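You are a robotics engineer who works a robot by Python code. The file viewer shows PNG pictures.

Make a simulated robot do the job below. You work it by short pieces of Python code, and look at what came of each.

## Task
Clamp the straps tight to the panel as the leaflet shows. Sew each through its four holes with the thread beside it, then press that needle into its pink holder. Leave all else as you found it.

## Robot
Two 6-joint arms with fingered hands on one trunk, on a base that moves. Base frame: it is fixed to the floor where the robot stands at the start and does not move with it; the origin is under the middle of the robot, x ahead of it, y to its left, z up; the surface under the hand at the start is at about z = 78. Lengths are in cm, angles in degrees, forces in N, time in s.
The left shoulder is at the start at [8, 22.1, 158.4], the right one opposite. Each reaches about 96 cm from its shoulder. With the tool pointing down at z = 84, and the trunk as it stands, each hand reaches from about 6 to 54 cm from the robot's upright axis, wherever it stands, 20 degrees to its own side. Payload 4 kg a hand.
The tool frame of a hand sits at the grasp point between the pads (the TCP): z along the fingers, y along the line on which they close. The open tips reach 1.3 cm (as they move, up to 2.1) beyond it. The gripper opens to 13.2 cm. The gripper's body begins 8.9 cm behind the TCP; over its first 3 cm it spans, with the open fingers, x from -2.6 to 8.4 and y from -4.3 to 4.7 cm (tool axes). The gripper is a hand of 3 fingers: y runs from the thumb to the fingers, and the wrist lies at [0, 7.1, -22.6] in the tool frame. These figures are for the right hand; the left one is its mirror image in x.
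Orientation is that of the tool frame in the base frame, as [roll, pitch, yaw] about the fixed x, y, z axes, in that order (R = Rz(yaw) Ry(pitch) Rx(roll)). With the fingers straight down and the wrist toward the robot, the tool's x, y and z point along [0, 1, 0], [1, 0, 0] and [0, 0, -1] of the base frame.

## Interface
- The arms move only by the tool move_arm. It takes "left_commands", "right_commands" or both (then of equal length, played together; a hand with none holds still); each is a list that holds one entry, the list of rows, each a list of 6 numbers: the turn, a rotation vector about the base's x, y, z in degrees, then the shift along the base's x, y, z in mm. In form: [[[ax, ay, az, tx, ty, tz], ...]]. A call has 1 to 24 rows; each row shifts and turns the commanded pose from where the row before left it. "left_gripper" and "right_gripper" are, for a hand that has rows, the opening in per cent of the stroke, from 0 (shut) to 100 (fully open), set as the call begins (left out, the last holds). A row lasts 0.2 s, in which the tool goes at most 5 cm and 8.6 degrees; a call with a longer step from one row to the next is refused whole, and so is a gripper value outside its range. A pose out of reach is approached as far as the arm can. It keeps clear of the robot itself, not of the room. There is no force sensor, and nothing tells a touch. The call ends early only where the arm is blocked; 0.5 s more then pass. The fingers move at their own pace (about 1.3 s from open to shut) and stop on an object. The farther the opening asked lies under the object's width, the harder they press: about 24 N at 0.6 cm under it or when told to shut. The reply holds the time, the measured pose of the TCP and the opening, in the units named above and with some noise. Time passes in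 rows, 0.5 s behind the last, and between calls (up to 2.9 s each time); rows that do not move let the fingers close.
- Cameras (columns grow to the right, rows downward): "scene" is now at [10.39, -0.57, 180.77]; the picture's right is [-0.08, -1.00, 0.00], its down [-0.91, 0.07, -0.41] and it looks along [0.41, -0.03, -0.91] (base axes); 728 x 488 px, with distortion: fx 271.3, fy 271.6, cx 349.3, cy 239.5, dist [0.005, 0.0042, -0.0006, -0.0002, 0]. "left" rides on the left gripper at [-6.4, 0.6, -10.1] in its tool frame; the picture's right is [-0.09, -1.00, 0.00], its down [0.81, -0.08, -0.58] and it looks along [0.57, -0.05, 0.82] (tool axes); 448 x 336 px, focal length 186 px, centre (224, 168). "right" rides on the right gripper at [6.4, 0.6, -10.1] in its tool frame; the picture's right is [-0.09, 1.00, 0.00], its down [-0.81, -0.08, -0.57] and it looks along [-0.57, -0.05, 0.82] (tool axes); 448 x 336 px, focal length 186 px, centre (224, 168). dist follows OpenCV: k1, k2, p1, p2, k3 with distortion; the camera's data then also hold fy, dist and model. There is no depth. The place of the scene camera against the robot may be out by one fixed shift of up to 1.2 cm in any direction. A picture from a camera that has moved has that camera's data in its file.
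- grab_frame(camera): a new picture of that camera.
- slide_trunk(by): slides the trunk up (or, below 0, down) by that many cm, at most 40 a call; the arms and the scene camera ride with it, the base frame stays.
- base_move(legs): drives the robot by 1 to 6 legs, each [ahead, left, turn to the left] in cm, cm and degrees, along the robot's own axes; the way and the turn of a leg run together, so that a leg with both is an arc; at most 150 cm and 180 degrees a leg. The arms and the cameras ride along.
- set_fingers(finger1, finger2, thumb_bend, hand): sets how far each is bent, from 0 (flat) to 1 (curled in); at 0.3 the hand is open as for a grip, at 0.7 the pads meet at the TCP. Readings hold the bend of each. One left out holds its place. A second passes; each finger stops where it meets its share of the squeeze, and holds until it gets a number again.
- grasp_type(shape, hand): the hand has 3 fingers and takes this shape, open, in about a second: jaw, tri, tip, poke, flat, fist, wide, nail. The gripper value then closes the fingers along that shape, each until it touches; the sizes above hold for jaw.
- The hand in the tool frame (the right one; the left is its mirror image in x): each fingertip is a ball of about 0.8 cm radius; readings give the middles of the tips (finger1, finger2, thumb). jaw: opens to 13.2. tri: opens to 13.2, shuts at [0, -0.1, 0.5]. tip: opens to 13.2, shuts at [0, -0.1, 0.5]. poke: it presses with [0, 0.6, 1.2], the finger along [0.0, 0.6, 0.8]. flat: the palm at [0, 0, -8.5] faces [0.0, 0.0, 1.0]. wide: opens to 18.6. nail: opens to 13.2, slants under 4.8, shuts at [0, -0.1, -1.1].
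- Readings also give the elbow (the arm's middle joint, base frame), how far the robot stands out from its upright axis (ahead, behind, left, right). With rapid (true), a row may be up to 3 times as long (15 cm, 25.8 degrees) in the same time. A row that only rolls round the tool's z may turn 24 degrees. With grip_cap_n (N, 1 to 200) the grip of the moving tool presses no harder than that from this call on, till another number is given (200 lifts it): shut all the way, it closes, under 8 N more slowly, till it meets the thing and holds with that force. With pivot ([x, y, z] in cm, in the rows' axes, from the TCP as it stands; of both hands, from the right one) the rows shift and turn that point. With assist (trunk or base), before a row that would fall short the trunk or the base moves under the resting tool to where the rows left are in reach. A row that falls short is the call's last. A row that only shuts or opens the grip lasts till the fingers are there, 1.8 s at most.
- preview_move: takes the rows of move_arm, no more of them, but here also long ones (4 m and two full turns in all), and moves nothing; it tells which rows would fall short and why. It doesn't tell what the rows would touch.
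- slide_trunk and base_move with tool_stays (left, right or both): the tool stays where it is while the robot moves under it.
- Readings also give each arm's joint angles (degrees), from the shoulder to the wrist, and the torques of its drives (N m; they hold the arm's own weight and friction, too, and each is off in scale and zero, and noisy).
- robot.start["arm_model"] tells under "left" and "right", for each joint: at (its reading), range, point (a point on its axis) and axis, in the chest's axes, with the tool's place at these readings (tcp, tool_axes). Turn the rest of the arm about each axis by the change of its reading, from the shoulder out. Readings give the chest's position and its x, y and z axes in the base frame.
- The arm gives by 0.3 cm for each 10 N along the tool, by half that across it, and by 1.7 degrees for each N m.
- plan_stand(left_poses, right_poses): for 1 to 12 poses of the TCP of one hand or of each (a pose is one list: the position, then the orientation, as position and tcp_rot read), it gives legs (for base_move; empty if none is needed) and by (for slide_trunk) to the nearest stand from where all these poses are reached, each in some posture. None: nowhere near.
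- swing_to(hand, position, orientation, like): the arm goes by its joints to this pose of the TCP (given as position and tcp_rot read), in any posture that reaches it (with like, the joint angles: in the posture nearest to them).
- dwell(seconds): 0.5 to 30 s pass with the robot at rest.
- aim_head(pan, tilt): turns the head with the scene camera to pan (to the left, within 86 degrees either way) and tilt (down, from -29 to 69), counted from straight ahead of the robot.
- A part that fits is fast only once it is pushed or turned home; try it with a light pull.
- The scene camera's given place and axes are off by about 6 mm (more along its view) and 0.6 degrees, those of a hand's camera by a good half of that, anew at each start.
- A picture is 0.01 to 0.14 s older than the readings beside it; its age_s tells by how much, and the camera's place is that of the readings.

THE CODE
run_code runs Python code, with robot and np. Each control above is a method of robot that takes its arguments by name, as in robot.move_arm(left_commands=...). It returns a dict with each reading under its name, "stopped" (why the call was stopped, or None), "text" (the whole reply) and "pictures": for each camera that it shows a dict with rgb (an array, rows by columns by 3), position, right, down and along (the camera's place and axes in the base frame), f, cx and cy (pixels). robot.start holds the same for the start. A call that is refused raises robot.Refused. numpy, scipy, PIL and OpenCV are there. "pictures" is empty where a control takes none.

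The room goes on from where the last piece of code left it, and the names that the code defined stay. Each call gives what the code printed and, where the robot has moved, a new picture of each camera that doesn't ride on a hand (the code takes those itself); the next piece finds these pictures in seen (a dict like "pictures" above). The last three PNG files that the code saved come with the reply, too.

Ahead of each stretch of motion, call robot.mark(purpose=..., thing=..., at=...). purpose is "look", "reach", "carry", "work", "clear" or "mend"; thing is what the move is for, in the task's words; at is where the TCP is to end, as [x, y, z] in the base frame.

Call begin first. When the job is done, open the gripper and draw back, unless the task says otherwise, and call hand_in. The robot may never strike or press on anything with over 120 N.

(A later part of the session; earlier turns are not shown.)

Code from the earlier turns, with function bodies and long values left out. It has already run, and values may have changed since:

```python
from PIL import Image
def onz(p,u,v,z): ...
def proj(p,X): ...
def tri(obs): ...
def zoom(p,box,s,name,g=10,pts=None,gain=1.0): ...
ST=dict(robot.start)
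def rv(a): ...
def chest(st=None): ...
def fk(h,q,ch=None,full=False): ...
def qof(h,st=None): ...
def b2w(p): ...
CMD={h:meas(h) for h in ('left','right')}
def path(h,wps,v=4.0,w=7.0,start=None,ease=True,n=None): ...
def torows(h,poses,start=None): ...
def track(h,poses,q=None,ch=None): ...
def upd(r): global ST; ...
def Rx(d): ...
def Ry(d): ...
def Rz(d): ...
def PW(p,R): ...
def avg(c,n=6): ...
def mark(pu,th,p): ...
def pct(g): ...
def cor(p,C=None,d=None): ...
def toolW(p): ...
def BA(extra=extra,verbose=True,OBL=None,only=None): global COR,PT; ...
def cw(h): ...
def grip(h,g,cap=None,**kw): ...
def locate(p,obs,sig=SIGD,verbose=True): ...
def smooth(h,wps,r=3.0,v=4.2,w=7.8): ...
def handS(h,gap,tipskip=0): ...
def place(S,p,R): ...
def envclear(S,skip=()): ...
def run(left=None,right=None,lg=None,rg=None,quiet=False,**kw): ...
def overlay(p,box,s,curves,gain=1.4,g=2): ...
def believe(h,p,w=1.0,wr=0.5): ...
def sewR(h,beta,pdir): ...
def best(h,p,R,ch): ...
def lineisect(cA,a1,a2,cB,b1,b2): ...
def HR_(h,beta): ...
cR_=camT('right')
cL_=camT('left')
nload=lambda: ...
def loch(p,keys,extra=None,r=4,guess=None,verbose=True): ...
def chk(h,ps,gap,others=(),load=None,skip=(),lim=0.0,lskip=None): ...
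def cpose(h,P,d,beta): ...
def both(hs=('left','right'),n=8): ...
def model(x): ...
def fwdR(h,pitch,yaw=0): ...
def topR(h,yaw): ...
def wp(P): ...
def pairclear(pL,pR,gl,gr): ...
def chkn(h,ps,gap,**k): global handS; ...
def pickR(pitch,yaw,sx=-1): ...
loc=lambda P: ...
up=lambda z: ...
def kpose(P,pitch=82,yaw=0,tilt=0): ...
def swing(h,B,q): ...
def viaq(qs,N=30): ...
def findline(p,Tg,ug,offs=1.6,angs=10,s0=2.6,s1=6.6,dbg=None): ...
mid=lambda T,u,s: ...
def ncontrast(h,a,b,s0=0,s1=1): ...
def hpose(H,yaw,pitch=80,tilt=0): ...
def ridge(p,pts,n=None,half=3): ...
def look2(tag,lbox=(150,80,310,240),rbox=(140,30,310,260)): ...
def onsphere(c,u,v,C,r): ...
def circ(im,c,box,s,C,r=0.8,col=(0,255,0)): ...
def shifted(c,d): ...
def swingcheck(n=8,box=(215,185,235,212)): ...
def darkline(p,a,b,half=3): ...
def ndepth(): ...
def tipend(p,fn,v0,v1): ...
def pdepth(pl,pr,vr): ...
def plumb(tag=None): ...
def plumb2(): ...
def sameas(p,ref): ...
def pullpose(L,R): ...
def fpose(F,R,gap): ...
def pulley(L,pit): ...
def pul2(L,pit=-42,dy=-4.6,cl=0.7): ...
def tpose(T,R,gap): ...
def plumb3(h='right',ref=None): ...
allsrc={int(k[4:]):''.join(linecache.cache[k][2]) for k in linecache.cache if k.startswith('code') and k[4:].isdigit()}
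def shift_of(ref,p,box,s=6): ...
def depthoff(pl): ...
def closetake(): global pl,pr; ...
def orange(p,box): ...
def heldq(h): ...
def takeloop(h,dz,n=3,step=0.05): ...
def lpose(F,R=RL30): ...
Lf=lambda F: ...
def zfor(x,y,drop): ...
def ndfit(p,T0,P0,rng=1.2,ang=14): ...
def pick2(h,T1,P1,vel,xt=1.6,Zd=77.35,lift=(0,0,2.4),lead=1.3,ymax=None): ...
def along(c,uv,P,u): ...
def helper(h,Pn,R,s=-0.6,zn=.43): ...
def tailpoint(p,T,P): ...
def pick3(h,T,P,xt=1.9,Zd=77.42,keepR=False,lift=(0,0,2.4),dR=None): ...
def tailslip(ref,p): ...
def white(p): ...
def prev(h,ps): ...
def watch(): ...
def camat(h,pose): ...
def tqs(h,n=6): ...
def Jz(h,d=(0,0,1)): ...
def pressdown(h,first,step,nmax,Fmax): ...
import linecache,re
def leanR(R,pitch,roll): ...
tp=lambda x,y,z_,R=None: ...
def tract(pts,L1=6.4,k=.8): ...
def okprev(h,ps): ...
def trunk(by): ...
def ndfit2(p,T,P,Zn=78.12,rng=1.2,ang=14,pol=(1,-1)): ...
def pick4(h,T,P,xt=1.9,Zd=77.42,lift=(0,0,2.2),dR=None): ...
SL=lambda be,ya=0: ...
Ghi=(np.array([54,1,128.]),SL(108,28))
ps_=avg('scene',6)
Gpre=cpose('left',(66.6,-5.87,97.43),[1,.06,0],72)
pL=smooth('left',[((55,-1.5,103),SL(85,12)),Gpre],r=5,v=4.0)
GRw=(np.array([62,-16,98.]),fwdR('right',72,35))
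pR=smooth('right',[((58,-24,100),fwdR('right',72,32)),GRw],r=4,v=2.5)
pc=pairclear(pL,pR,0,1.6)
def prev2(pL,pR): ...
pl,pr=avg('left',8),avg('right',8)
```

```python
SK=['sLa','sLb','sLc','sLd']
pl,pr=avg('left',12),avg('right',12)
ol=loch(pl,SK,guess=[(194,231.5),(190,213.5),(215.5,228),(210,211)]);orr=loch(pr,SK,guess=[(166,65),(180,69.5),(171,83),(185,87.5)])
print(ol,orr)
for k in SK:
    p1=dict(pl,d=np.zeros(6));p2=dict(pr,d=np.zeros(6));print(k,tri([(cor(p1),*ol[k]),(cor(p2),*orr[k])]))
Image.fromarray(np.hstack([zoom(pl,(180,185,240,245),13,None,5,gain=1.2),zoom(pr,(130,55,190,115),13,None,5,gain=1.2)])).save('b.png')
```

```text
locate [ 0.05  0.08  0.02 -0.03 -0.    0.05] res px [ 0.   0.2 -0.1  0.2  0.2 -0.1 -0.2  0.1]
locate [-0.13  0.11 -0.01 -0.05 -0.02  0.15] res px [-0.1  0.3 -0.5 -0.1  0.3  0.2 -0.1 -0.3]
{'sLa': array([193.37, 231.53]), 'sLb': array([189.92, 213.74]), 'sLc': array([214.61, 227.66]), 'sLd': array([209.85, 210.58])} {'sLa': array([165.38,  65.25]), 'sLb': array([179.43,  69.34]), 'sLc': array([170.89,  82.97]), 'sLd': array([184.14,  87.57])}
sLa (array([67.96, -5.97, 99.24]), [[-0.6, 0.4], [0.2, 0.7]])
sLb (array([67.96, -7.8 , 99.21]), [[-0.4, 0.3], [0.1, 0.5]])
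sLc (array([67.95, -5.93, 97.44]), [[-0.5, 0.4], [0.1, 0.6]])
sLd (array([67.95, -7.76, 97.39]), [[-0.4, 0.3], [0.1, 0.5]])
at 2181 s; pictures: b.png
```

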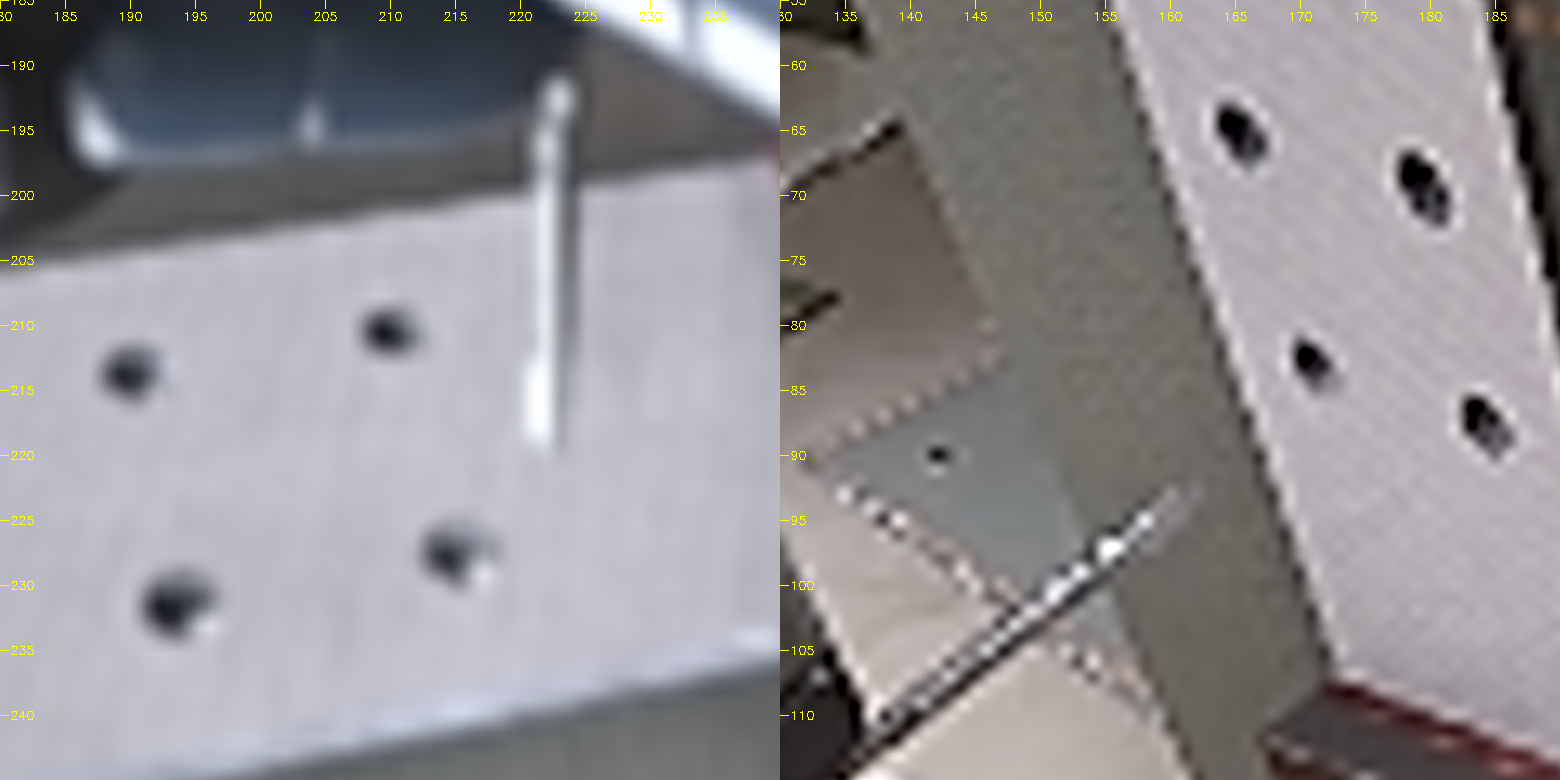

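```python
cl,cr=cor(pl),cor(pr)
H,e=tri([(cl,215.5,227.8),(cr,171.2,83.2)]);print('hole',H,e)
Pn,e=tri([(cl,221.8,219.7),(cr,162,92.6)]);print('point',Pn,e)
Lp,u=lineisect(cl,(222.9,196),(221.8,219.7),cr,(138,111),(162,92.6));print(Lp,u,'at face',Lp+u*(67.9-68.3)/u[0])
t,R=toolW(pl);print(R.T@(Pn-t),R.T@u)
```

```text
hole [67.87 -5.75 97.39] [[-0.2, 0.1], [0.0, 0.2]]
point [66.53 -5.52 97.03] [[0.1, -0.1], [-0.0, -0.1]]
[68.3  -5.35 96.95] [ 0.99  0.1  -0.05] at face [67.9  -5.39 96.97]
[ 5.27 -0.64 -0.55] [ 1.   -0.06 -0.03]
at 2181 s; pictures: none, as the robot has not moved
```

```python
nT=np.array([-1.85,-.38,-.42]);nP=np.array([5.3,-.64,-.55])
def aim(h,Pn,target,dnew=None,dold=None,v=.6):
    """move so that the measured point Pn goes to target; turn the needle from dold to dnew about its point"""
    p0,R0=cw(h);Pc=p0+R0@nP;dR=np.eye(3)
    if dnew is not None:
        a=np.array(dold,float)/np.linalg.norm(dold);b=np.array(dnew,float)/np.linalg.norm(dnew);dR=rv(np.cross(a,b))
    R1=dR@R0;return (Pc+np.array(target)-Pn-R1@nP,R1)
dold=R@(nP-nT);print(dold/7.16)
G=aim('left',Pn,[67.5,-5.70,97.39],[1,.06,0],dold)
run(left=path('left',[PW(*G)],v=.5))
pl,pr=avg('left',12),avg('right',12)
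ol=loch(pl,['sLa','sLb','sLd']);orr=loch(pr,['sLa','sLb','sLd']);cl,cr=cor(pl),cor(pr)
a=proj(cl,H);b=proj(cr,H);print(a,b)
Image.fromarray(np.hstack([zoom(pl,(200,195,240,235),19,None,5,gain=1.2),zoom(pr,(145,65,185,105),19,None,5,gain=1.2)])).save('b.png')
```

```text
[ 1.    0.09 -0.03]
t 2181.7
left W [62.3  -6.64 97.8 ] err [ 0.1   0.12 -0.09] rot err [-0.32  0.2  -0.06] gap 0.02 q [  2.9  16.1  77.7  32.5 -92.9 -90.8]
locate [ 0.03  0.04 -0.06 -0.01  0.03  0.02] res px [ 0.3 -0.   0.2  0.1 -0.3  0. ]
locate [-0.12  0.11  0.   -0.02 -0.02  0.15] res px [-0.   0.4 -0.5 -0.1 -0.  -0.2]
[222.35 221.52] [171.14  83.55]
at 2182 s; pictures: scene, b.png
```

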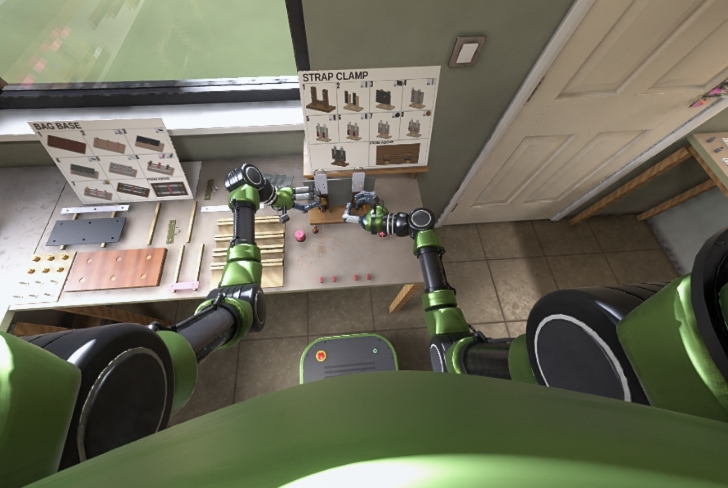

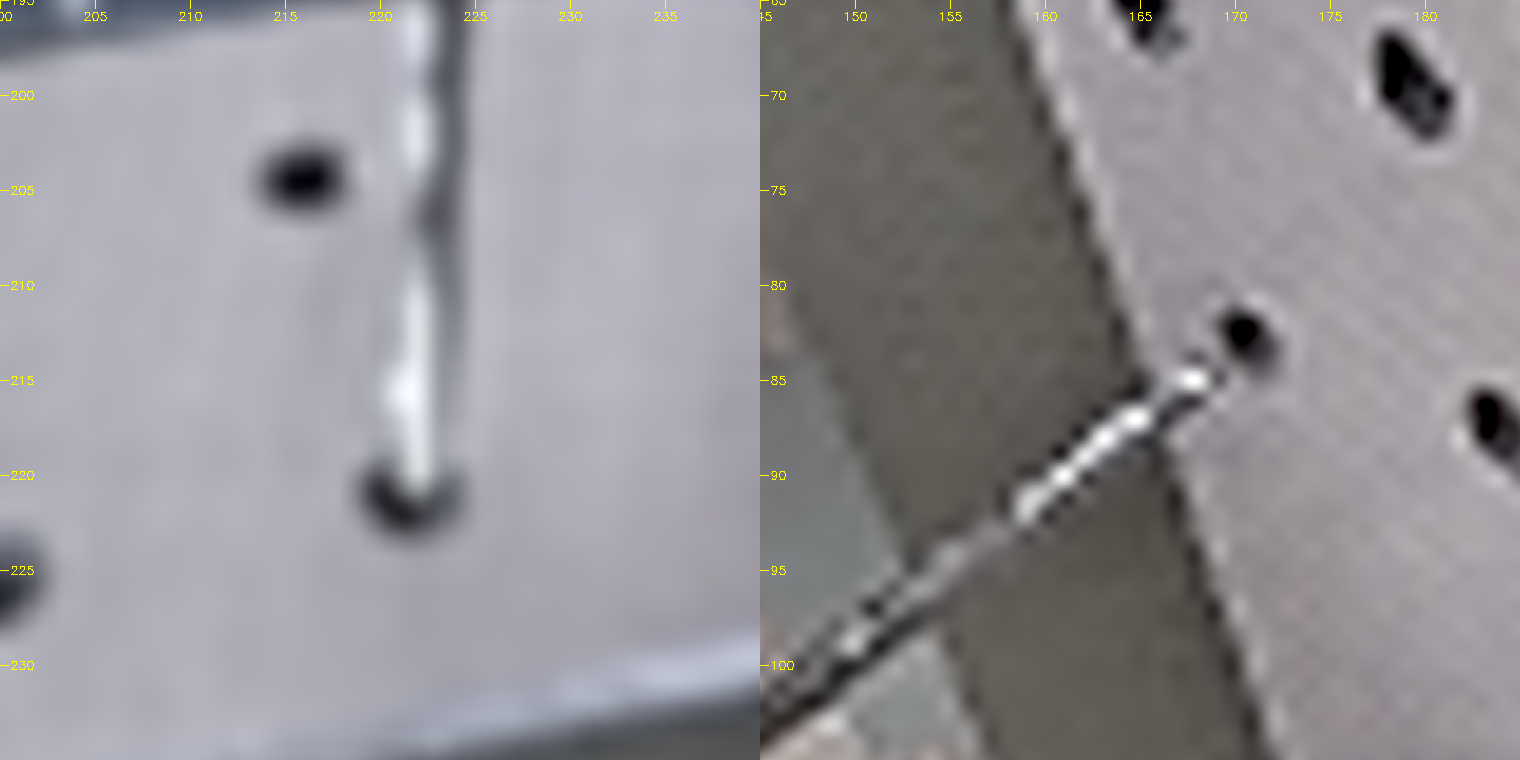

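```python
Pn,e=tri([(cl,222,220.3),(cr,169.2,84.5)]);print(Pn,e,tri([(cl,221.8,221.3),(cr,171,83.1)]))
p0,R0=cw('left');mark('work','left needle through the lower outer hole',p0+[3.4,.2,0])
pb=pl
run(left=path('left',[PW(p0+[1.1,.10,0],R0)],v=.3))
pl,pr=avg('left',10),avg('right',10)
Image.fromarray(np.hstack([zoom(pb,(210,125,245,235),7,None,10,gain=1.2),zoom(pl,(200,125,260,235),7,None,10,gain=1.2),zoom(pr,(110,55,200,145),8.56,None,5,gain=1.2)[:770]])).save('b.png');print(ST['left_fingertips'])
```

```text
[67.63 -5.71 97.43] [[0.2, -0.2], [-0.0, -0.2]] (array([67.86, -5.76, 97.44]), [[-0.1, 0.1], [0.0, 0.1]])
t 2182.9
left W [63.23 -6.45 97.59] err [-0.06  0.21 -0.29] rot err [-0.35  0.2  -0.17] gap 0.02 q [  2.9  17.8  75.4  32.4 -92.2 -91.3]
[[-1.16, 0.19, -1.13], [1.21, 0.34, -1.1], [0.03, -0.74, -1.37]]
at 2183 s; pictures: scene, b.png
```

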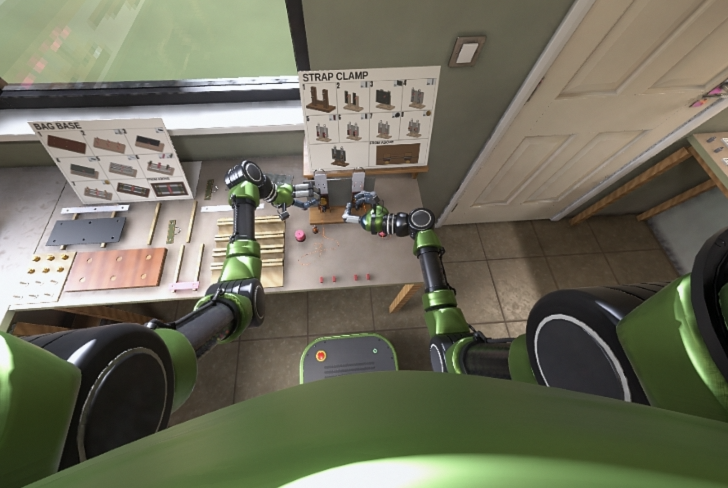

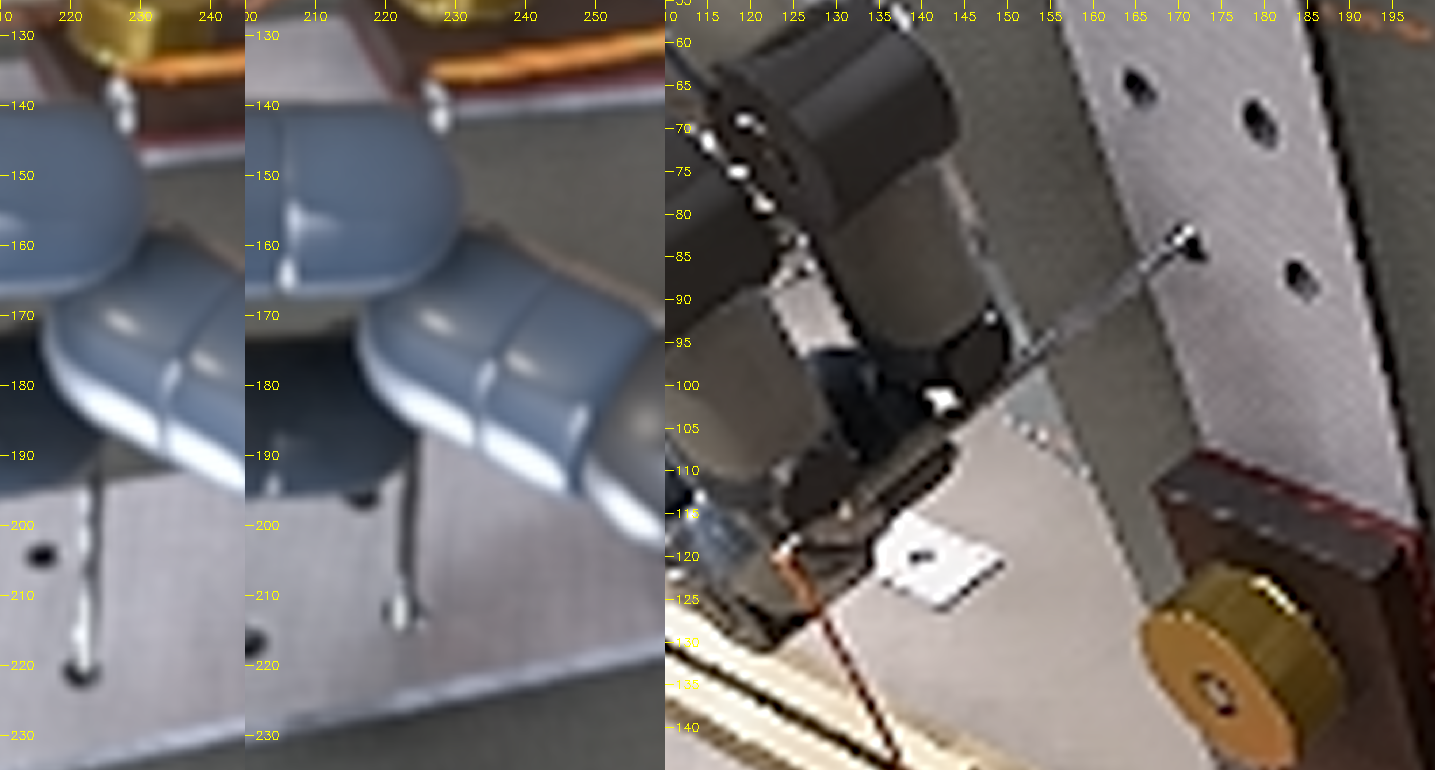

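```python
p0,R0=cw('left');t,R=toolW(pl);print(t)
dx=65.68-t[0];G=(p0+[dx,.06*dx-.05,0.03],R0)
ps=path('left',[PW(*G)],v=.45);print(chkn('left',ps,0))
run(left=ps)
pl,pr=avg('left',10),avg('right',10);print(toolW(pl)[0],ST['left_fingertips'])
Image.fromarray(np.hstack([zoom(pl,(190,125,270,235),7,None,10,gain=1.2),zoom(pr,(110,50,220,160),7,None,10,gain=1.2)[:770]])).save('b.png')
```

```text
[63.23 -6.45 97.59]
left 7 rows env (np.float64(0.09), 'strapL', array([65.7, -6.6, 97.9])) other 9.0 load (9, '') margin 23 err 0.01
True
t 2184.6
left W [65.73 -6.47 97.68] err [-0.01  0.09 -0.23] rot err [-0.39  0.25 -0.11] gap 0.02 q [  2.9  22.2  68.7  32.4 -90.4 -92.5]
[65.73 -6.47 97.68] [[-1.19, 0.09, -1.13], [1.21, 0.34, -1.1], [0.03, -0.74, -1.37]]
at 2185 s; pictures: scene, b.png
```

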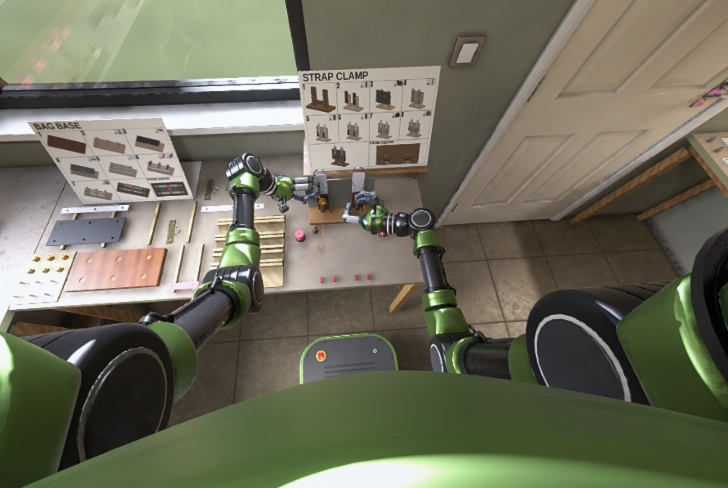

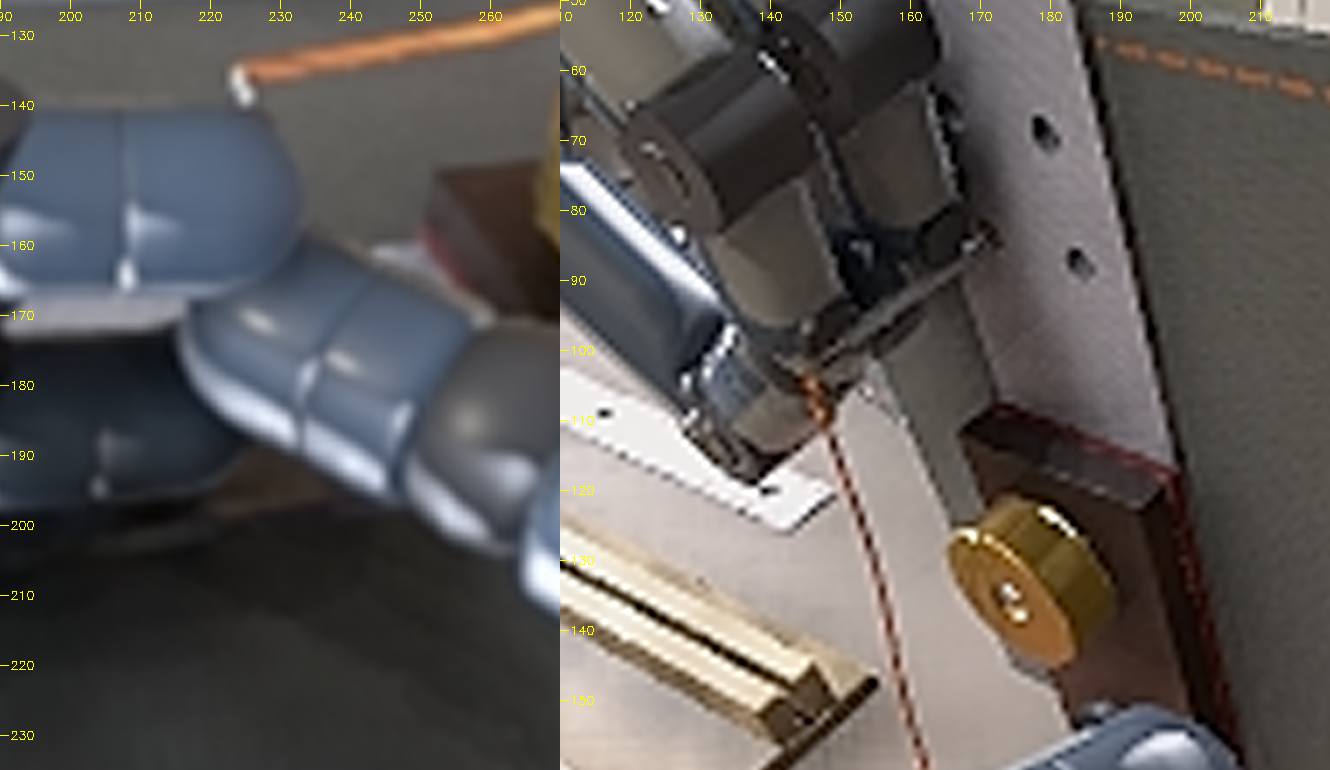

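```python
RHb=Rz(12)@HR_('right',-22)
Gh=helper('right',(70.2,-5.6,97.4),RHb,s=-.6);print(Gh[0],best('right',*Gh,chest()))
Ghov=(Gh[0]-RHb[:,2]*2.6+[.3,0,0],RHb)
pR=smooth('right',[((62.5,-14,109.5),fwdR('right',40,15)),((70.5,-11.5,109.8),Rz(8)@HR_('right',-22)),((72,-8.5,104.5),RHb),Ghov],r=3,v=3.5)
print(chk('right',pR,2.4),pairclear([CMD['left']],pR,0,2.4),okprev('right',pR))
print(envclear(place(handS('right',1.6),*Gh)),envclear(place(handS('right',2.4),*Gh)))
```

```text
[70.82 -5.63 97.8 ] [-12, 44, 40, 62, -86, 85] m29 | [-12, 44, 40, -118, 86, -95] m29
right 14 rows env (np.float64(0.95), 'stripL', array([ 71.3,  -6.6, 100.2])) other 9.0 load (9, '') margin 17 err 0.01
prev ok
True [5.7, 5.8, 6.2, 7.0, 7.5, 7.6, 7.6, 7.4, 7.3, 7.1, 5.9, 3.8, 2.4, 2.0] True
(np.float64(0.37150841294937886), 'stripL') (np.float64(0.44861735811013825), 'stripL')
at 2185 s; pictures: scene
```

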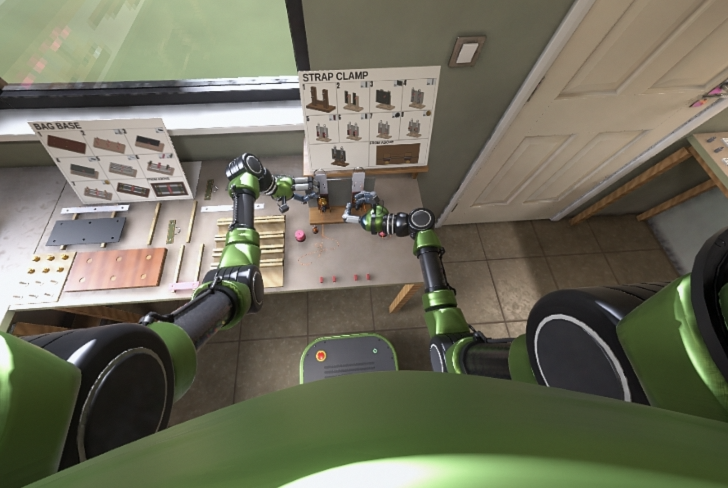

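```python
mark('reach','left needle (point) behind the panel',Gh[0])
upd(robot.grasp_type(shape='jaw',hand='right'))
run(right=pR,rg=pct(2.0),grip_cap_n=5)
pr=avg('right',10);pl=avg('left',4)
Image.fromarray(np.hstack([zoom(pr,(170,120,290,240),7,None,10,gain=1.5),zoom(pl,(190,120,270,240),7,None,10,gain=1.2)])).save('b.png')
BK=['bLa','bLb','bLc','bLd'];print(proj(cor(pr),np.array([PT[k] for k in BK])),ST['right_fingertips'],ST['left_fingertips'])
```

```text
t 2189.6
right W [ 71.29  -6.55 100.18] err [-0.04  0.04 -0.03] rot err [-0.35 -0.19 -0.06] gap 2.01 q [-11.7  41.5  49.1  61.5 -89.5  90.4]
[[212.9  170.2 ]
 [233.72 177.5 ]
 [221.57 158.49]
 [240.88 164.88]] [[1.27, 1.82, 0.51], [-1.18, 1.72, 0.56], [0.02, -1.85, 0.39]] [[-1.19, 0.09, -1.13], [1.21, 0.34, -1.1], [0.03, -0.74, -1.37]]
at 2190 s; pictures: scene, b.png
```

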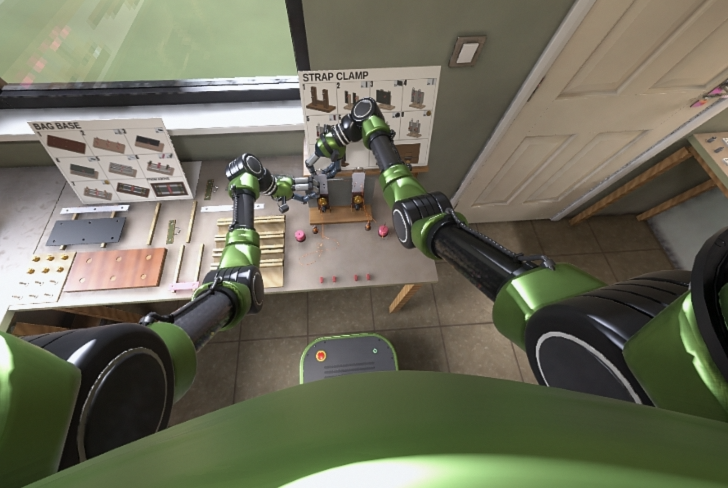

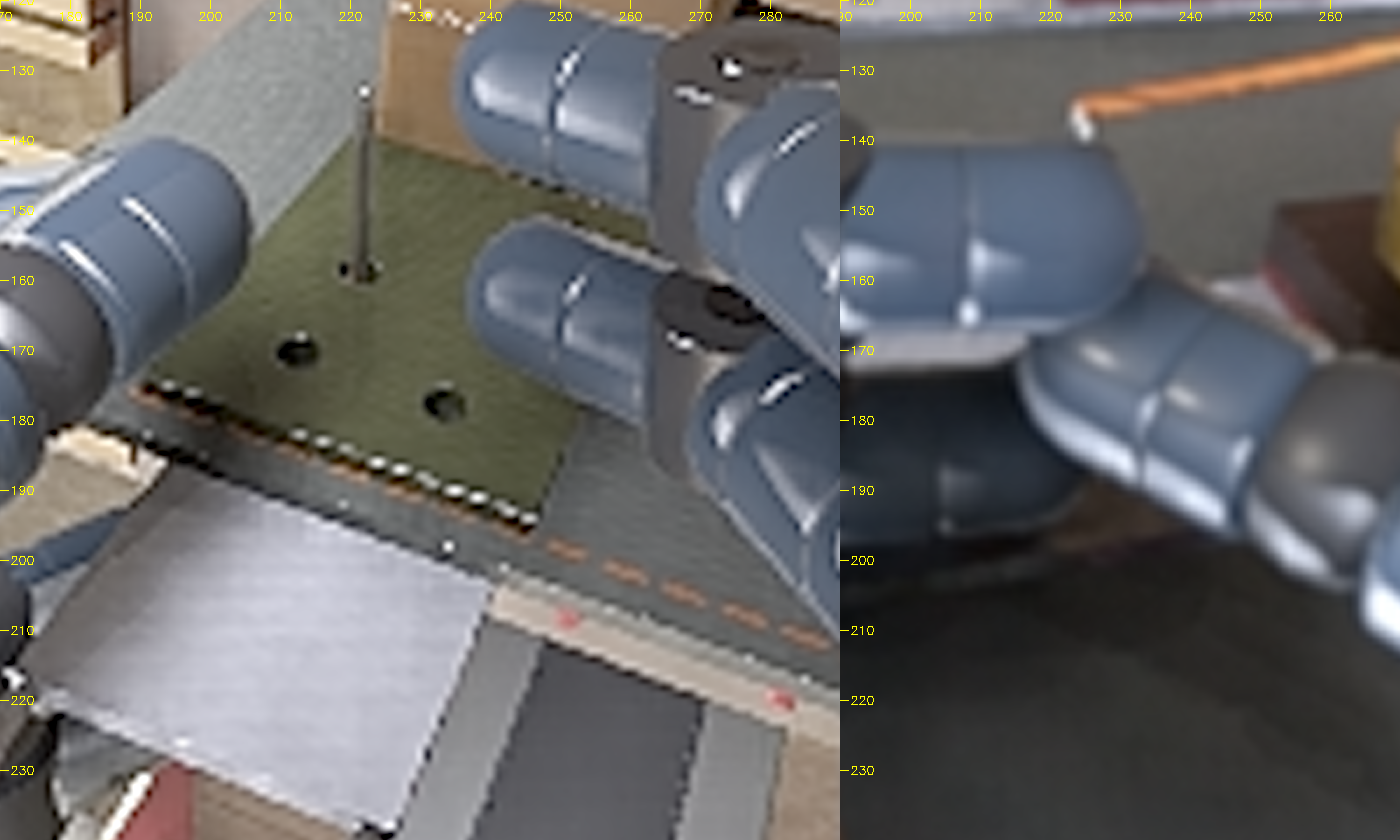

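```python
loch(pr,['bLa','bLb'],extra={'bLc':(221.2,158.4)},r=4);cr=cor(pr)
for zz in (97.2,97.4,97.6): print(onz(cr,222,132.2,zz))
tl,Rl=toolW(pl);print('tail',[ (tl+Rl@onz(cL_,224,135.3,zz)).round(2) for zz in (-.4,-.1)])
print(toolW(pr)[0],cw('right')[0])
s=''.join(linecache.getlines('code698')) or allsrc[698];print(s)
```

```text
locate [ 0.01 -0.02 -0.02 -0.01  0.    0.  ] res px [ 0.1 -0.2 -0.  -0.  -0.   0.2]
[71.18 -5.41 97.2 ]
[71.3  -5.48 97.4 ]
[71.41 -5.55 97.6 ]
tail [array([63.8 , -6.09, 97.65]), array([63.95, -6.36, 97.55])]
[ 71.29  -6.57 100.16] [ 71.32  -6.59 100.21]
pl['d']=np.zeros(6);locate(pl,{'bRa':(203.3,108.5),'bRb':(231.7,114.3),'bRc':(194.5,99.5),'bRd':(220.3,105.3)});believe('left',pl);t,R=toolW(pl)
tr,Rr=toolW(dict(pr,d=K['s1'][1]['d']));a,b=tr+Rr@[1.82,-.33,-.32],tr+Rr@[-5.45,-.31,-.33];print(a,b)
N=b+(a-b)*(66.45-b[0])/(a[0]-b[0]);q=R.T@(N-t);print('needle in left tool',q)
p,Rc=cw('left');G=p+Rc@[0,np.clip(q[1],-.15,.15),np.clip(q[2]-0.43,-.12,.12)]
mark('reach','right needle (point)',G)
run(left=[PW(G,Rc)],quiet=True)
run(left=[PW(G+[0.01,0,0],Rc),PW(G,Rc)],lg=0,grip_cap_n=5,quiet=True);print(ST['left_fingertips'])
mark('work','right needle through hole b',G-[7.6,0,0])
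xs=np.cumsum([0,0.15,0.4,0.7,0.9,1,1,1,1,0.9,0.55])
run(left=[PW(G-[x,0,0],Rc) for x in xs],right=[CMD['right']],rg=pct(2.2),grip_cap_n=5,quiet=True);print(ST['left_fingertips'])
pl,pr=both(n=3);K['s6']=(pl,pr)
a=zoom(pl,(130,0,330,200),4.2,None,10,gain=1.4);b=zoom(pr,(170,90,310,230),6,None,10,gain=1.6);Image.fromarray(np.hstack([a,b])).save('a.png')
at 2190 s; pictures: none, as the robot has not moved
```

```python
believe('right',pr)
RHb=Rz(14)@HR_('right',-22);Nn=np.array([70.1,-5.52,97.27])
Gh=helper('right',Nn,RHb,s=-.6);print(Gh[0],envclear(place(handS('right',1.6),*Gh)),envclear(place(handS('right',0.2),*Gh)))
ps=smooth('right',[(Gh[0]-RHb[:,2]*1.0,RHb),Gh],r=.4,v=.9);assert chk('right',ps,2.0) and okprev('right',ps)
run(right=ps,rg=pct(1.5))
pr=avg('right',10);loch(pr,['bLa'],r=4);pr['d']=np.zeros(6);cr=cor(pr);t,R=toolW(pr);print(R.T@(Nn-t),ST['right_fingertips'])
im=overlay(pr,(180,120,270,210),9,[(proj(cr,np.array([PT[k] for k in BK]+[[71.15,-5.41,97.2],Nn])),(0,255,0)),(proj(cR_,np.array([[x,0,.43] for x in (-1.2,-.6,0)])),(255,0,0))],g=10);Image.fromarray(im).save('b.png')
```

```text
[70.72 -5.53 97.67] (np.float64(0.3266671299544839), 'stripL') (np.float64(0.16965287698814957), 'stripL')
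right 5 rows env (np.float64(0.37), 'stripL', array([70.7, -5.5, 97.7])) other 9.0 load (9, '') margin 26 err 0.01
prev ok
t 2191.0
right W [70.76 -5.59 97.71] err [ 0.04 -0.06  0.04] rot err [-0.02  0.05 -0.03] gap 1.67 q [-12.6  43.3  41.4  62.1 -87.7  84.7]
locate [ 0.04  0.   -0.04 -0.   -0.   -0.  ] res px [ 0.  -0.1]
[-0.62 -0.05  0.49] [[1.23, 1.53, 0.51], [-1.26, 1.54, 0.52], [-0.04, -1.7, 0.39]]
at 2191 s; pictures: scene, b.png
```

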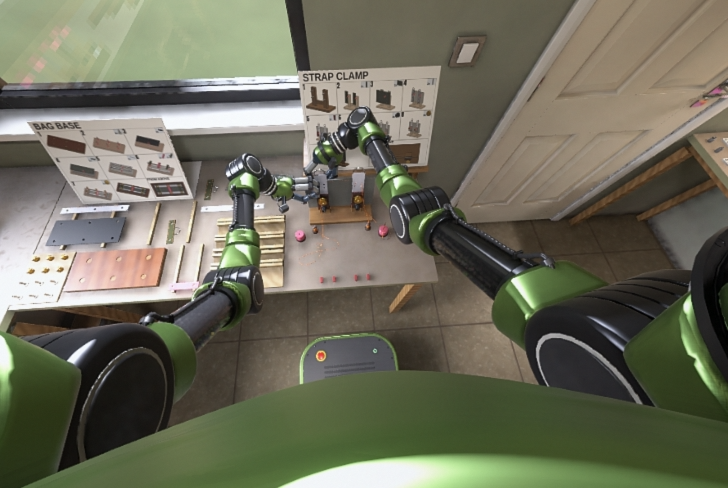

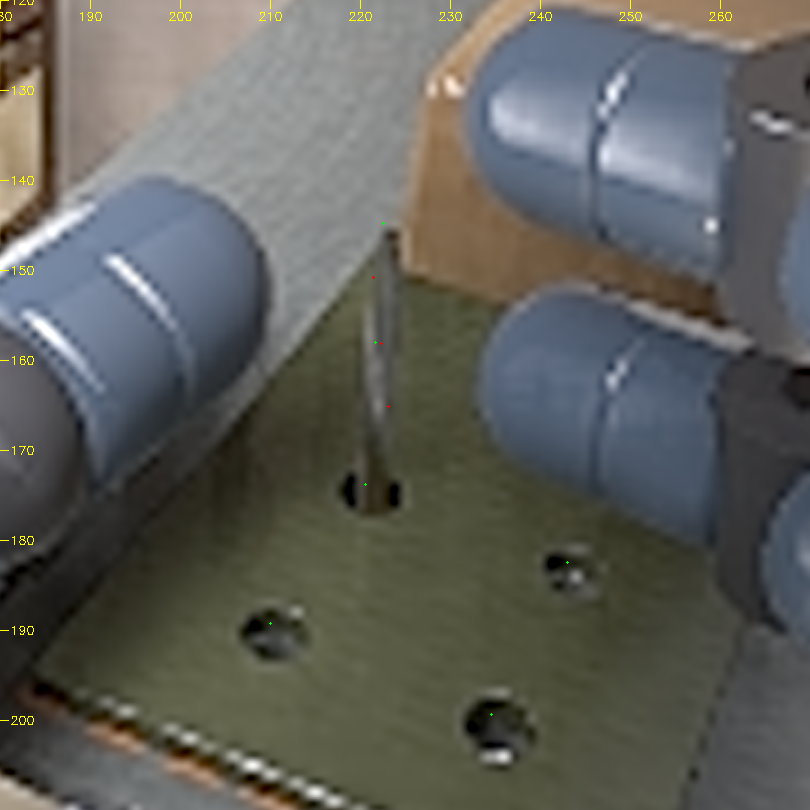

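```python
prn=pr;prn['d']=np.zeros(6);locate(prn,{'bLa':(210.4,190.4),'bLb':(235.3,200.8),'bLc':(221.2,174.9),'bLd':(243.6,183.5)})
crn=cor(prn);t,R=toolW(prn)
for zz in (97.1,97.25,97.4):
    Q=onz(crn,223.4,145.5,zz);print(Q.round(2),(R.T@(Q-t)).round(2),'from tail %.2f'%np.linalg.norm(Q-[63.87,-6.2,97.6]))
print(R.T@(np.array(PT['bLc'])-t))
```

```text
locate [ 0.04  0.07 -0.05  0.01 -0.   -0.01] res px [ 0.2  0.1 -0.1 -0.2 -0.1 -0.1 -0.   0. ]
[71.12 -5.4  97.1 ] [0.34 0.17 0.54] from tail 7.31
[71.22 -5.44 97.25] [0.43 0.18 0.37] from tail 7.40
[71.33 -5.49 97.4 ] [0.52 0.19 0.2 ] from tail 7.49
[-2.04 -0.23  0.4 ]
at 2191 s; pictures: none, as the robot has not moved
```

```python
G,Rc=cw('right');d=np.array([1,.08,-.04]);d/=np.linalg.norm(d)
xs=np.cumsum([0,0.15,0.4,0.7,0.9,1,1,1,.8,.45])
pR=[PW(G+d*x,Rc) for x in xs];pl0,Rl0=cw('left')
pL=[PW(pl0+np.array([-.25,1,.3])*s,Rl0) for s in (0,0,0,0.1,.5,1.2,2,2.7,3.2,3.5)]
assert chk('right',pR,0.3) and chkn('left',pL,2.2,lim=-.1) and prev2(pL,pR)
mark('work','draw the left needle out behind the panel',G+d*xs[-1])
run(right=[PW(G+[0.01,0,0],Rc),PW(G,Rc)],rg=0,grip_cap_n=5,quiet=True);print(ST['right_fingertips'])
run(left=pL,right=pR,lg=pct(2.2),grip_cap_n=5,quiet=True);print(ST['right_fingertips'])
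pl,pr=both(n=3)
a=zoom(pr,(130,100,330,300),4.2,None,10,gain=1.4);b=zoom(pl,(150,90,350,290),4.2,None,10,gain=1.3);Image.fromarray(np.hstack([a,b])).save('a.png')
```

```text
right 10 rows env (np.float64(-0.51), 'leaf', array([77.1, -5. , 97.4])) other 9.0 load (9, '') margin 6 err 4.22
Traceback (most recent call last):
  File "code767", line 5, in <module>
    assert chk('right',pR,0.3) and chkn('left',pL,2.2,lim=-.1) and prev2(pL,pR)
           ^^^^^^^^^^^^^^^^^^^^^^^^^^^^^^^^^^^^^^^^^^^^^^^^^^^^^^^^^^^^^^^^^^^^
AssertionError
at 2191 s; pictures: none, as the robot has not moved
```

```python
def pullpath(pitch,L=6.0):
    xs=np.cumsum([0,0.15,0.4,0.7,0.9,1,1,.9,.6,.35])*L/6;out=[]
    Pp=G+Rc@[-.6,0,.45]
    for x in xs:
        R=rv(np.radians(-pitch*(x/L)**1.5)*np.array([0,1.,0]))@Rc;out.append(PW(Pp+d*x-R@[-.6,0,.45],R))
    return out
for pi in (0,4,7,10):
    pR=pullpath(pi);print(pi,chk('right',pR,.3),track('right',pR)[0][-1].round(0))
```

```text
right 10 rows env (np.float64(-0.16), 'leaf', array([76.7, -5.1, 97.4])) other 9.0 load (9, '') margin 6 err 3.90
0 False [-12.  61.   8.  62. -80.  71.]
right 10 rows env (np.float64(0.18), 'stripL', array([70.7, -5.5, 97.7])) other 9.0 load (9, '') margin 8 err 2.78
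4 False [-12.  60.  10.  62. -78.  68.]
right 10 rows env (np.float64(0.18), 'stripL', array([70.7, -5.5, 97.7])) other 9.0 load (9, '') margin 15 err 1.72
7 False [-12.  54.  22.  61. -80.  71.]
right 10 rows env (np.float64(0.18), 'stripL', array([70.7, -5.5, 97.7])) other 9.0 load (9, '') margin 11 err 1.91
10 False [-12.  56.  17.  62. -77.  66.]
at 2191 s; pictures: none, as the robot has not moved
```

```python
P_=fk('right',qof('right'),full=True)[2];print(b2w(P_).round(1))
c0=chest()
for dz in (0,-3,-7):
    ch=(c0[0]+[0,0,dz],c0[1])
    for be,ya,pi in ((-22,14,0),(-22,14,10),(-22,14,18),(-5,14,10),(-40,14,10),(-22,0,10),(-22,5,15)):
        R=Ry(-pi)@Rz(ya)@HR_('right',be);p=np.array([76.4,-5.1,97.4]);print(dz,be,ya,pi,best('right',p,R,ch)[:34],'%.1f'%envclear(place(handS('right',.3),p,R))[0])
```

```text
[[ 13.3 -34.6 158.4]
 [ 13.3 -34.6 148. ]
 [ 41.  -28.  123.3]
 [ 51.3 -25.5 118.6]
 [ 73.8 -20.2 116.4]
 [ 72.3 -14.2 113.1]]
0 -22 14 0 unreach 0.1
0 -22 14 10 unreach 1.0
0 -22 14 18 [-13, 45, 37, 60, -77, 67] m34 | [ 1.1
0 -5 14 10 [-18, 50, 33, 44, -75, 82] m30 | [ 1.2
0 -40 14 10 unreach 0.5
0 -22 0 10 [-13, 42, 41, 63, -70, 82] m39 | [ 1.1
0 -22 5 15 [-13, 42, 43, 62, -73, 76] m40 | [ 1.1
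-3 -22 14 0 unreach 0.1
-3 -22 14 10 [-12, 53, 28, 61, -81, 73] m26 | [ 1.0
-3 -22 14 18 [-13, 44, 45, 59, -81, 73] m34 | [ 1.1
-3 -5 14 10 [-18, 49, 41, 43, -80, 87] m35 | [ 1.2
-3 -40 14 10 unreach 0.5
-3 -22 0 10 [-13, 41, 49, 61, -73, 87] m41 | [ 1.1
-3 -22 5 15 [-13, 40, 50, 61, -75, 81] m39 | [ 1.1
-7 -22 14 0 unreach 0.1
-7 -22 14 10 [-12, 50, 41, 60, -86, 81] m28 | [ 1.0
-7 -22 14 18 [-13, 43, 53, 58, -85, 80] m30 | [ 1.1
-7 -5 14 10 [-18, 48, 49, 42, -85, 91] m30 | [ 1.2
-7 -40 14 10 unreach 0.5
-7 -22 0 10 [-13, 40, 57, 60, -77, 94] m38 | [ 1.1
-7 -22 5 15 [-13, 40, 58, 59, -79, 88] m36 | [ 1.1
at 2191 s; pictures: none, as the robot has not moved
```

```python
def pullpath(pitch=10,roll=20,L=6.0,rise=.7):
    xs=np.cumsum([0,0.15,0.4,0.7,0.9,1,1,.9,.6,.35])*L/6;out=[]
    Pp=G+Rc@[-.6,0,.45]
    for x in xs:
        f=x/L;R=Ry(-pitch*f**1.3)@Rx(-roll*f**1.3)@Rc;out.append(PW(Pp+d*x+[0,0,rise*f*f]-R@[-.6,0,.45],R))
    return out
pR=pullpath();print(wp(pR[-1])[1][:,2],track('right',pR)[0][-1].round(0))
assert chk('right',pR,0.3) and chkn('left',pL,2.2,lim=-.1) and prev2(pL,pR)
mark('work','draw the left needle out behind the panel',wp(pR[-1])[0])
run(right=[PW(G+[0.01,0,0],Rc),PW(G,Rc)],rg=0,grip_cap_n=5,quiet=True);print(ST['right_fingertips'])
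run(left=pL,right=pR,lg=pct(2.2),grip_cap_n=5,quiet=True);print(ST['right_fingertips'])
pl,pr=both(n=3)
a=zoom(pr,(130,100,330,300),4.2,None,10,gain=1.4);b=zoom(pl,(150,90,350,290),4.2,None,10,gain=1.3);Image.fromarray(np.hstack([a,b])).save('a.png')
```

```text
[ 0.08  0.02 -1.  ] [-19.  62.  12.  43. -70.  81.]
right 10 rows env (np.float64(0.18), 'stripL', array([70.7, -5.5, 97.7])) other 9.0 load (9, '') margin 10 err 0.10
left 10 rows env (np.float64(0.12), 'strapL', array([65.7, -6.6, 97.9])) other 9.0 load (9, '') margin 21 err 0.01
prev2 True ['every row is in reach']
[[1.27, 0.54, 0.37], [-1.18, 0.71, 0.64], [0.06, -0.64, 0.38]]
[[1.19, 0.43, 0.38], [-1.24, 0.33, 0.47], [0.02, -0.55, 0.3]]
at 2197 s; pictures: scene, a.png
```

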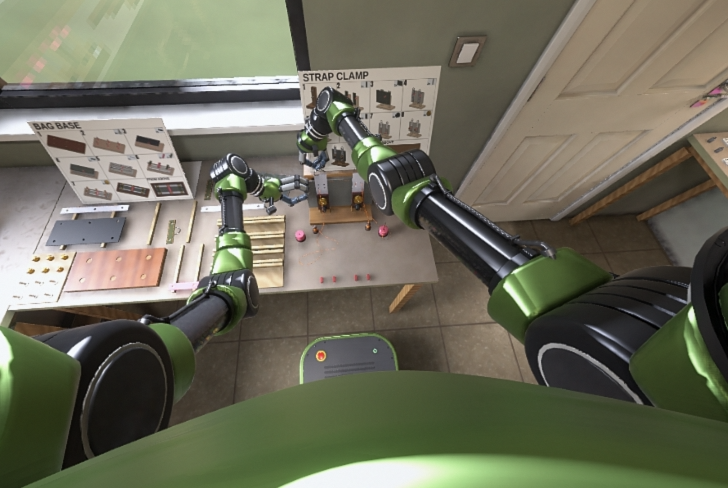

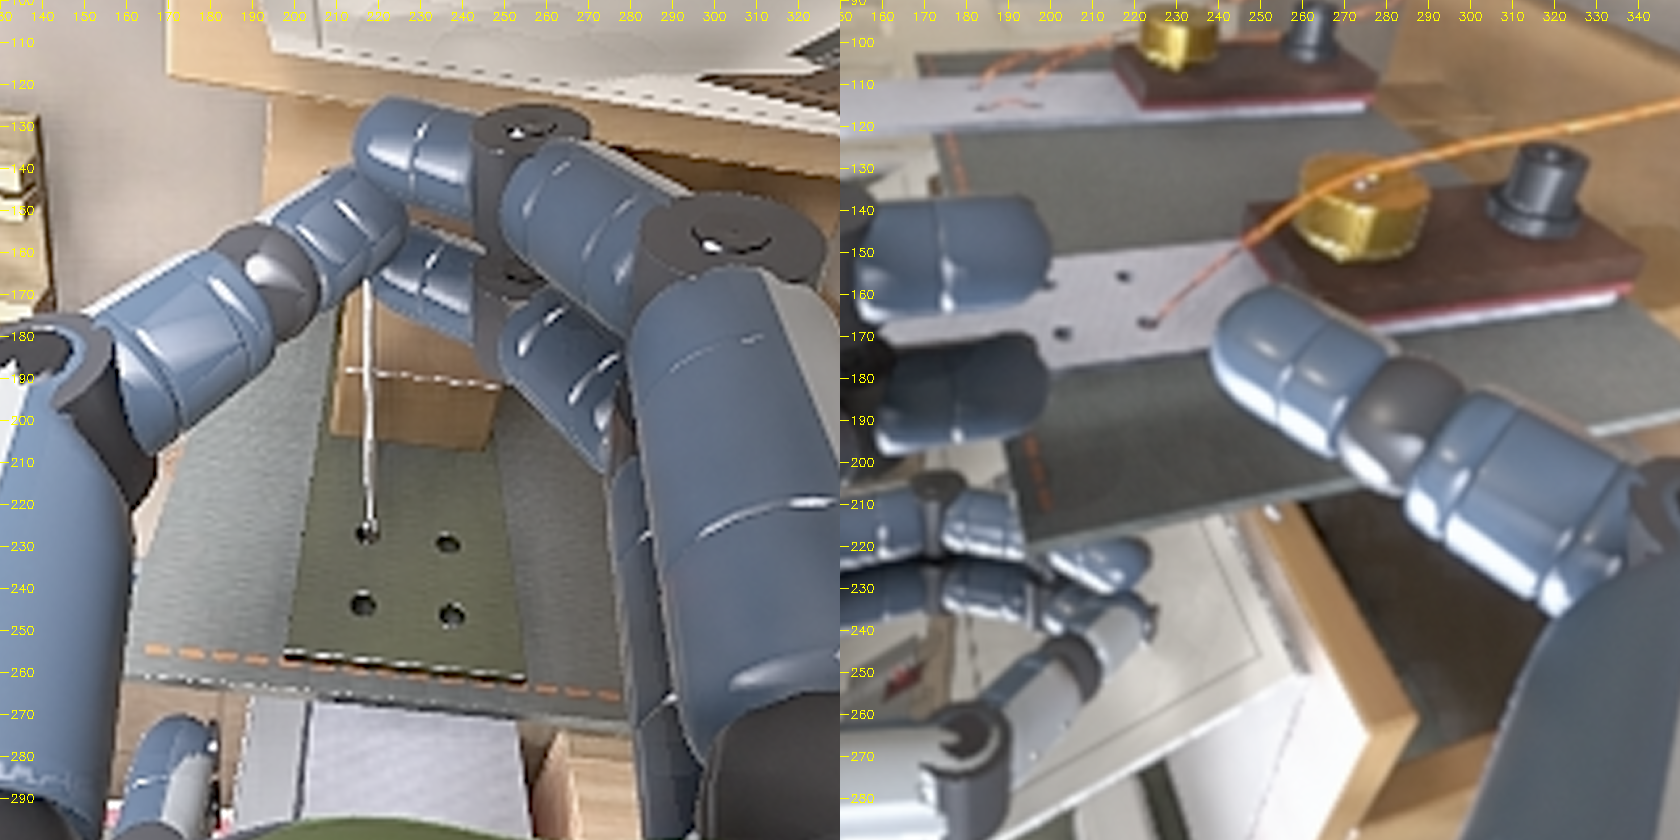

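```python
pr=avg('right',10);pl=avg('left',6)
a=zoom(pr,(185,140,265,260),7.5,None,10,gain=1.4);b=zoom(pl,(180,130,280,250),7.5,None,10,gain=1.3);Image.fromarray(np.hstack([a,b])).save('a.png');print(toolW(pr))
```

```text
(array([76.55, -4.96, 98.3 ]), array([[ 0.97,  0.23,  0.08],
       [ 0.23, -0.97,  0.02],
       [ 0.09,  0.  , -1.  ]]))
at 2197 s; pictures: a.png
```

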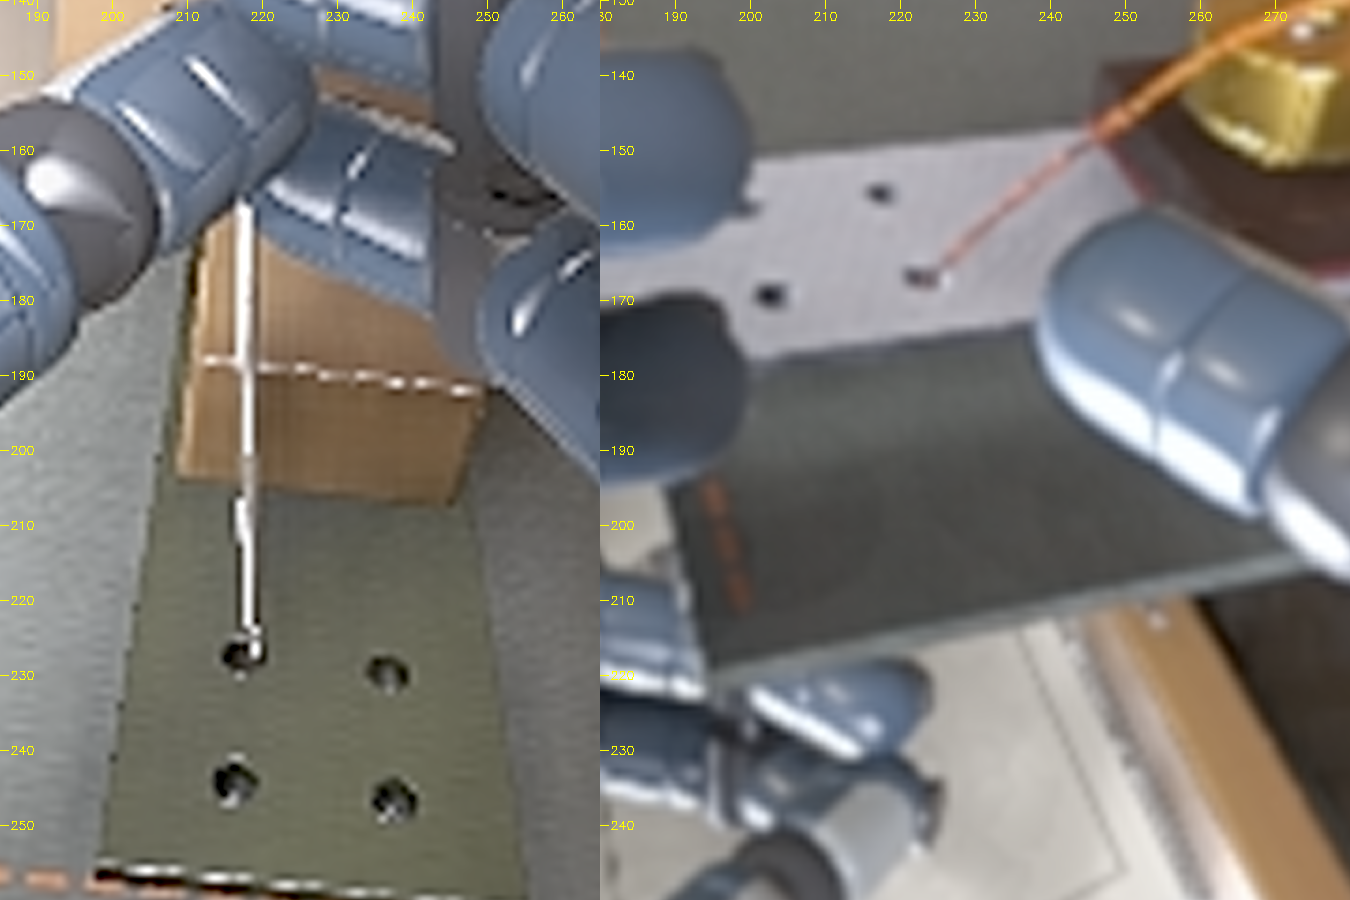

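```python
mark('mend','left needle: eye stuck in the hole, grip it again with three fingers',[73,-5.2,97.3])
grip('right',2.2,force=True)
pr=avg('right',10)
Image.fromarray(zoom(pr,(175,125,275,265),6.5,None,10,gain=1.4)).save('a.png')
```

```text
t 2198.1 gap 2.2 [[1.24, 1.82, 0.46], [-1.23, 1.91, 0.52], [0.0, -2.02, 0.45]] [0.64, 0.64, 0.63]
at 2198 s; pictures: scene, a.png
```

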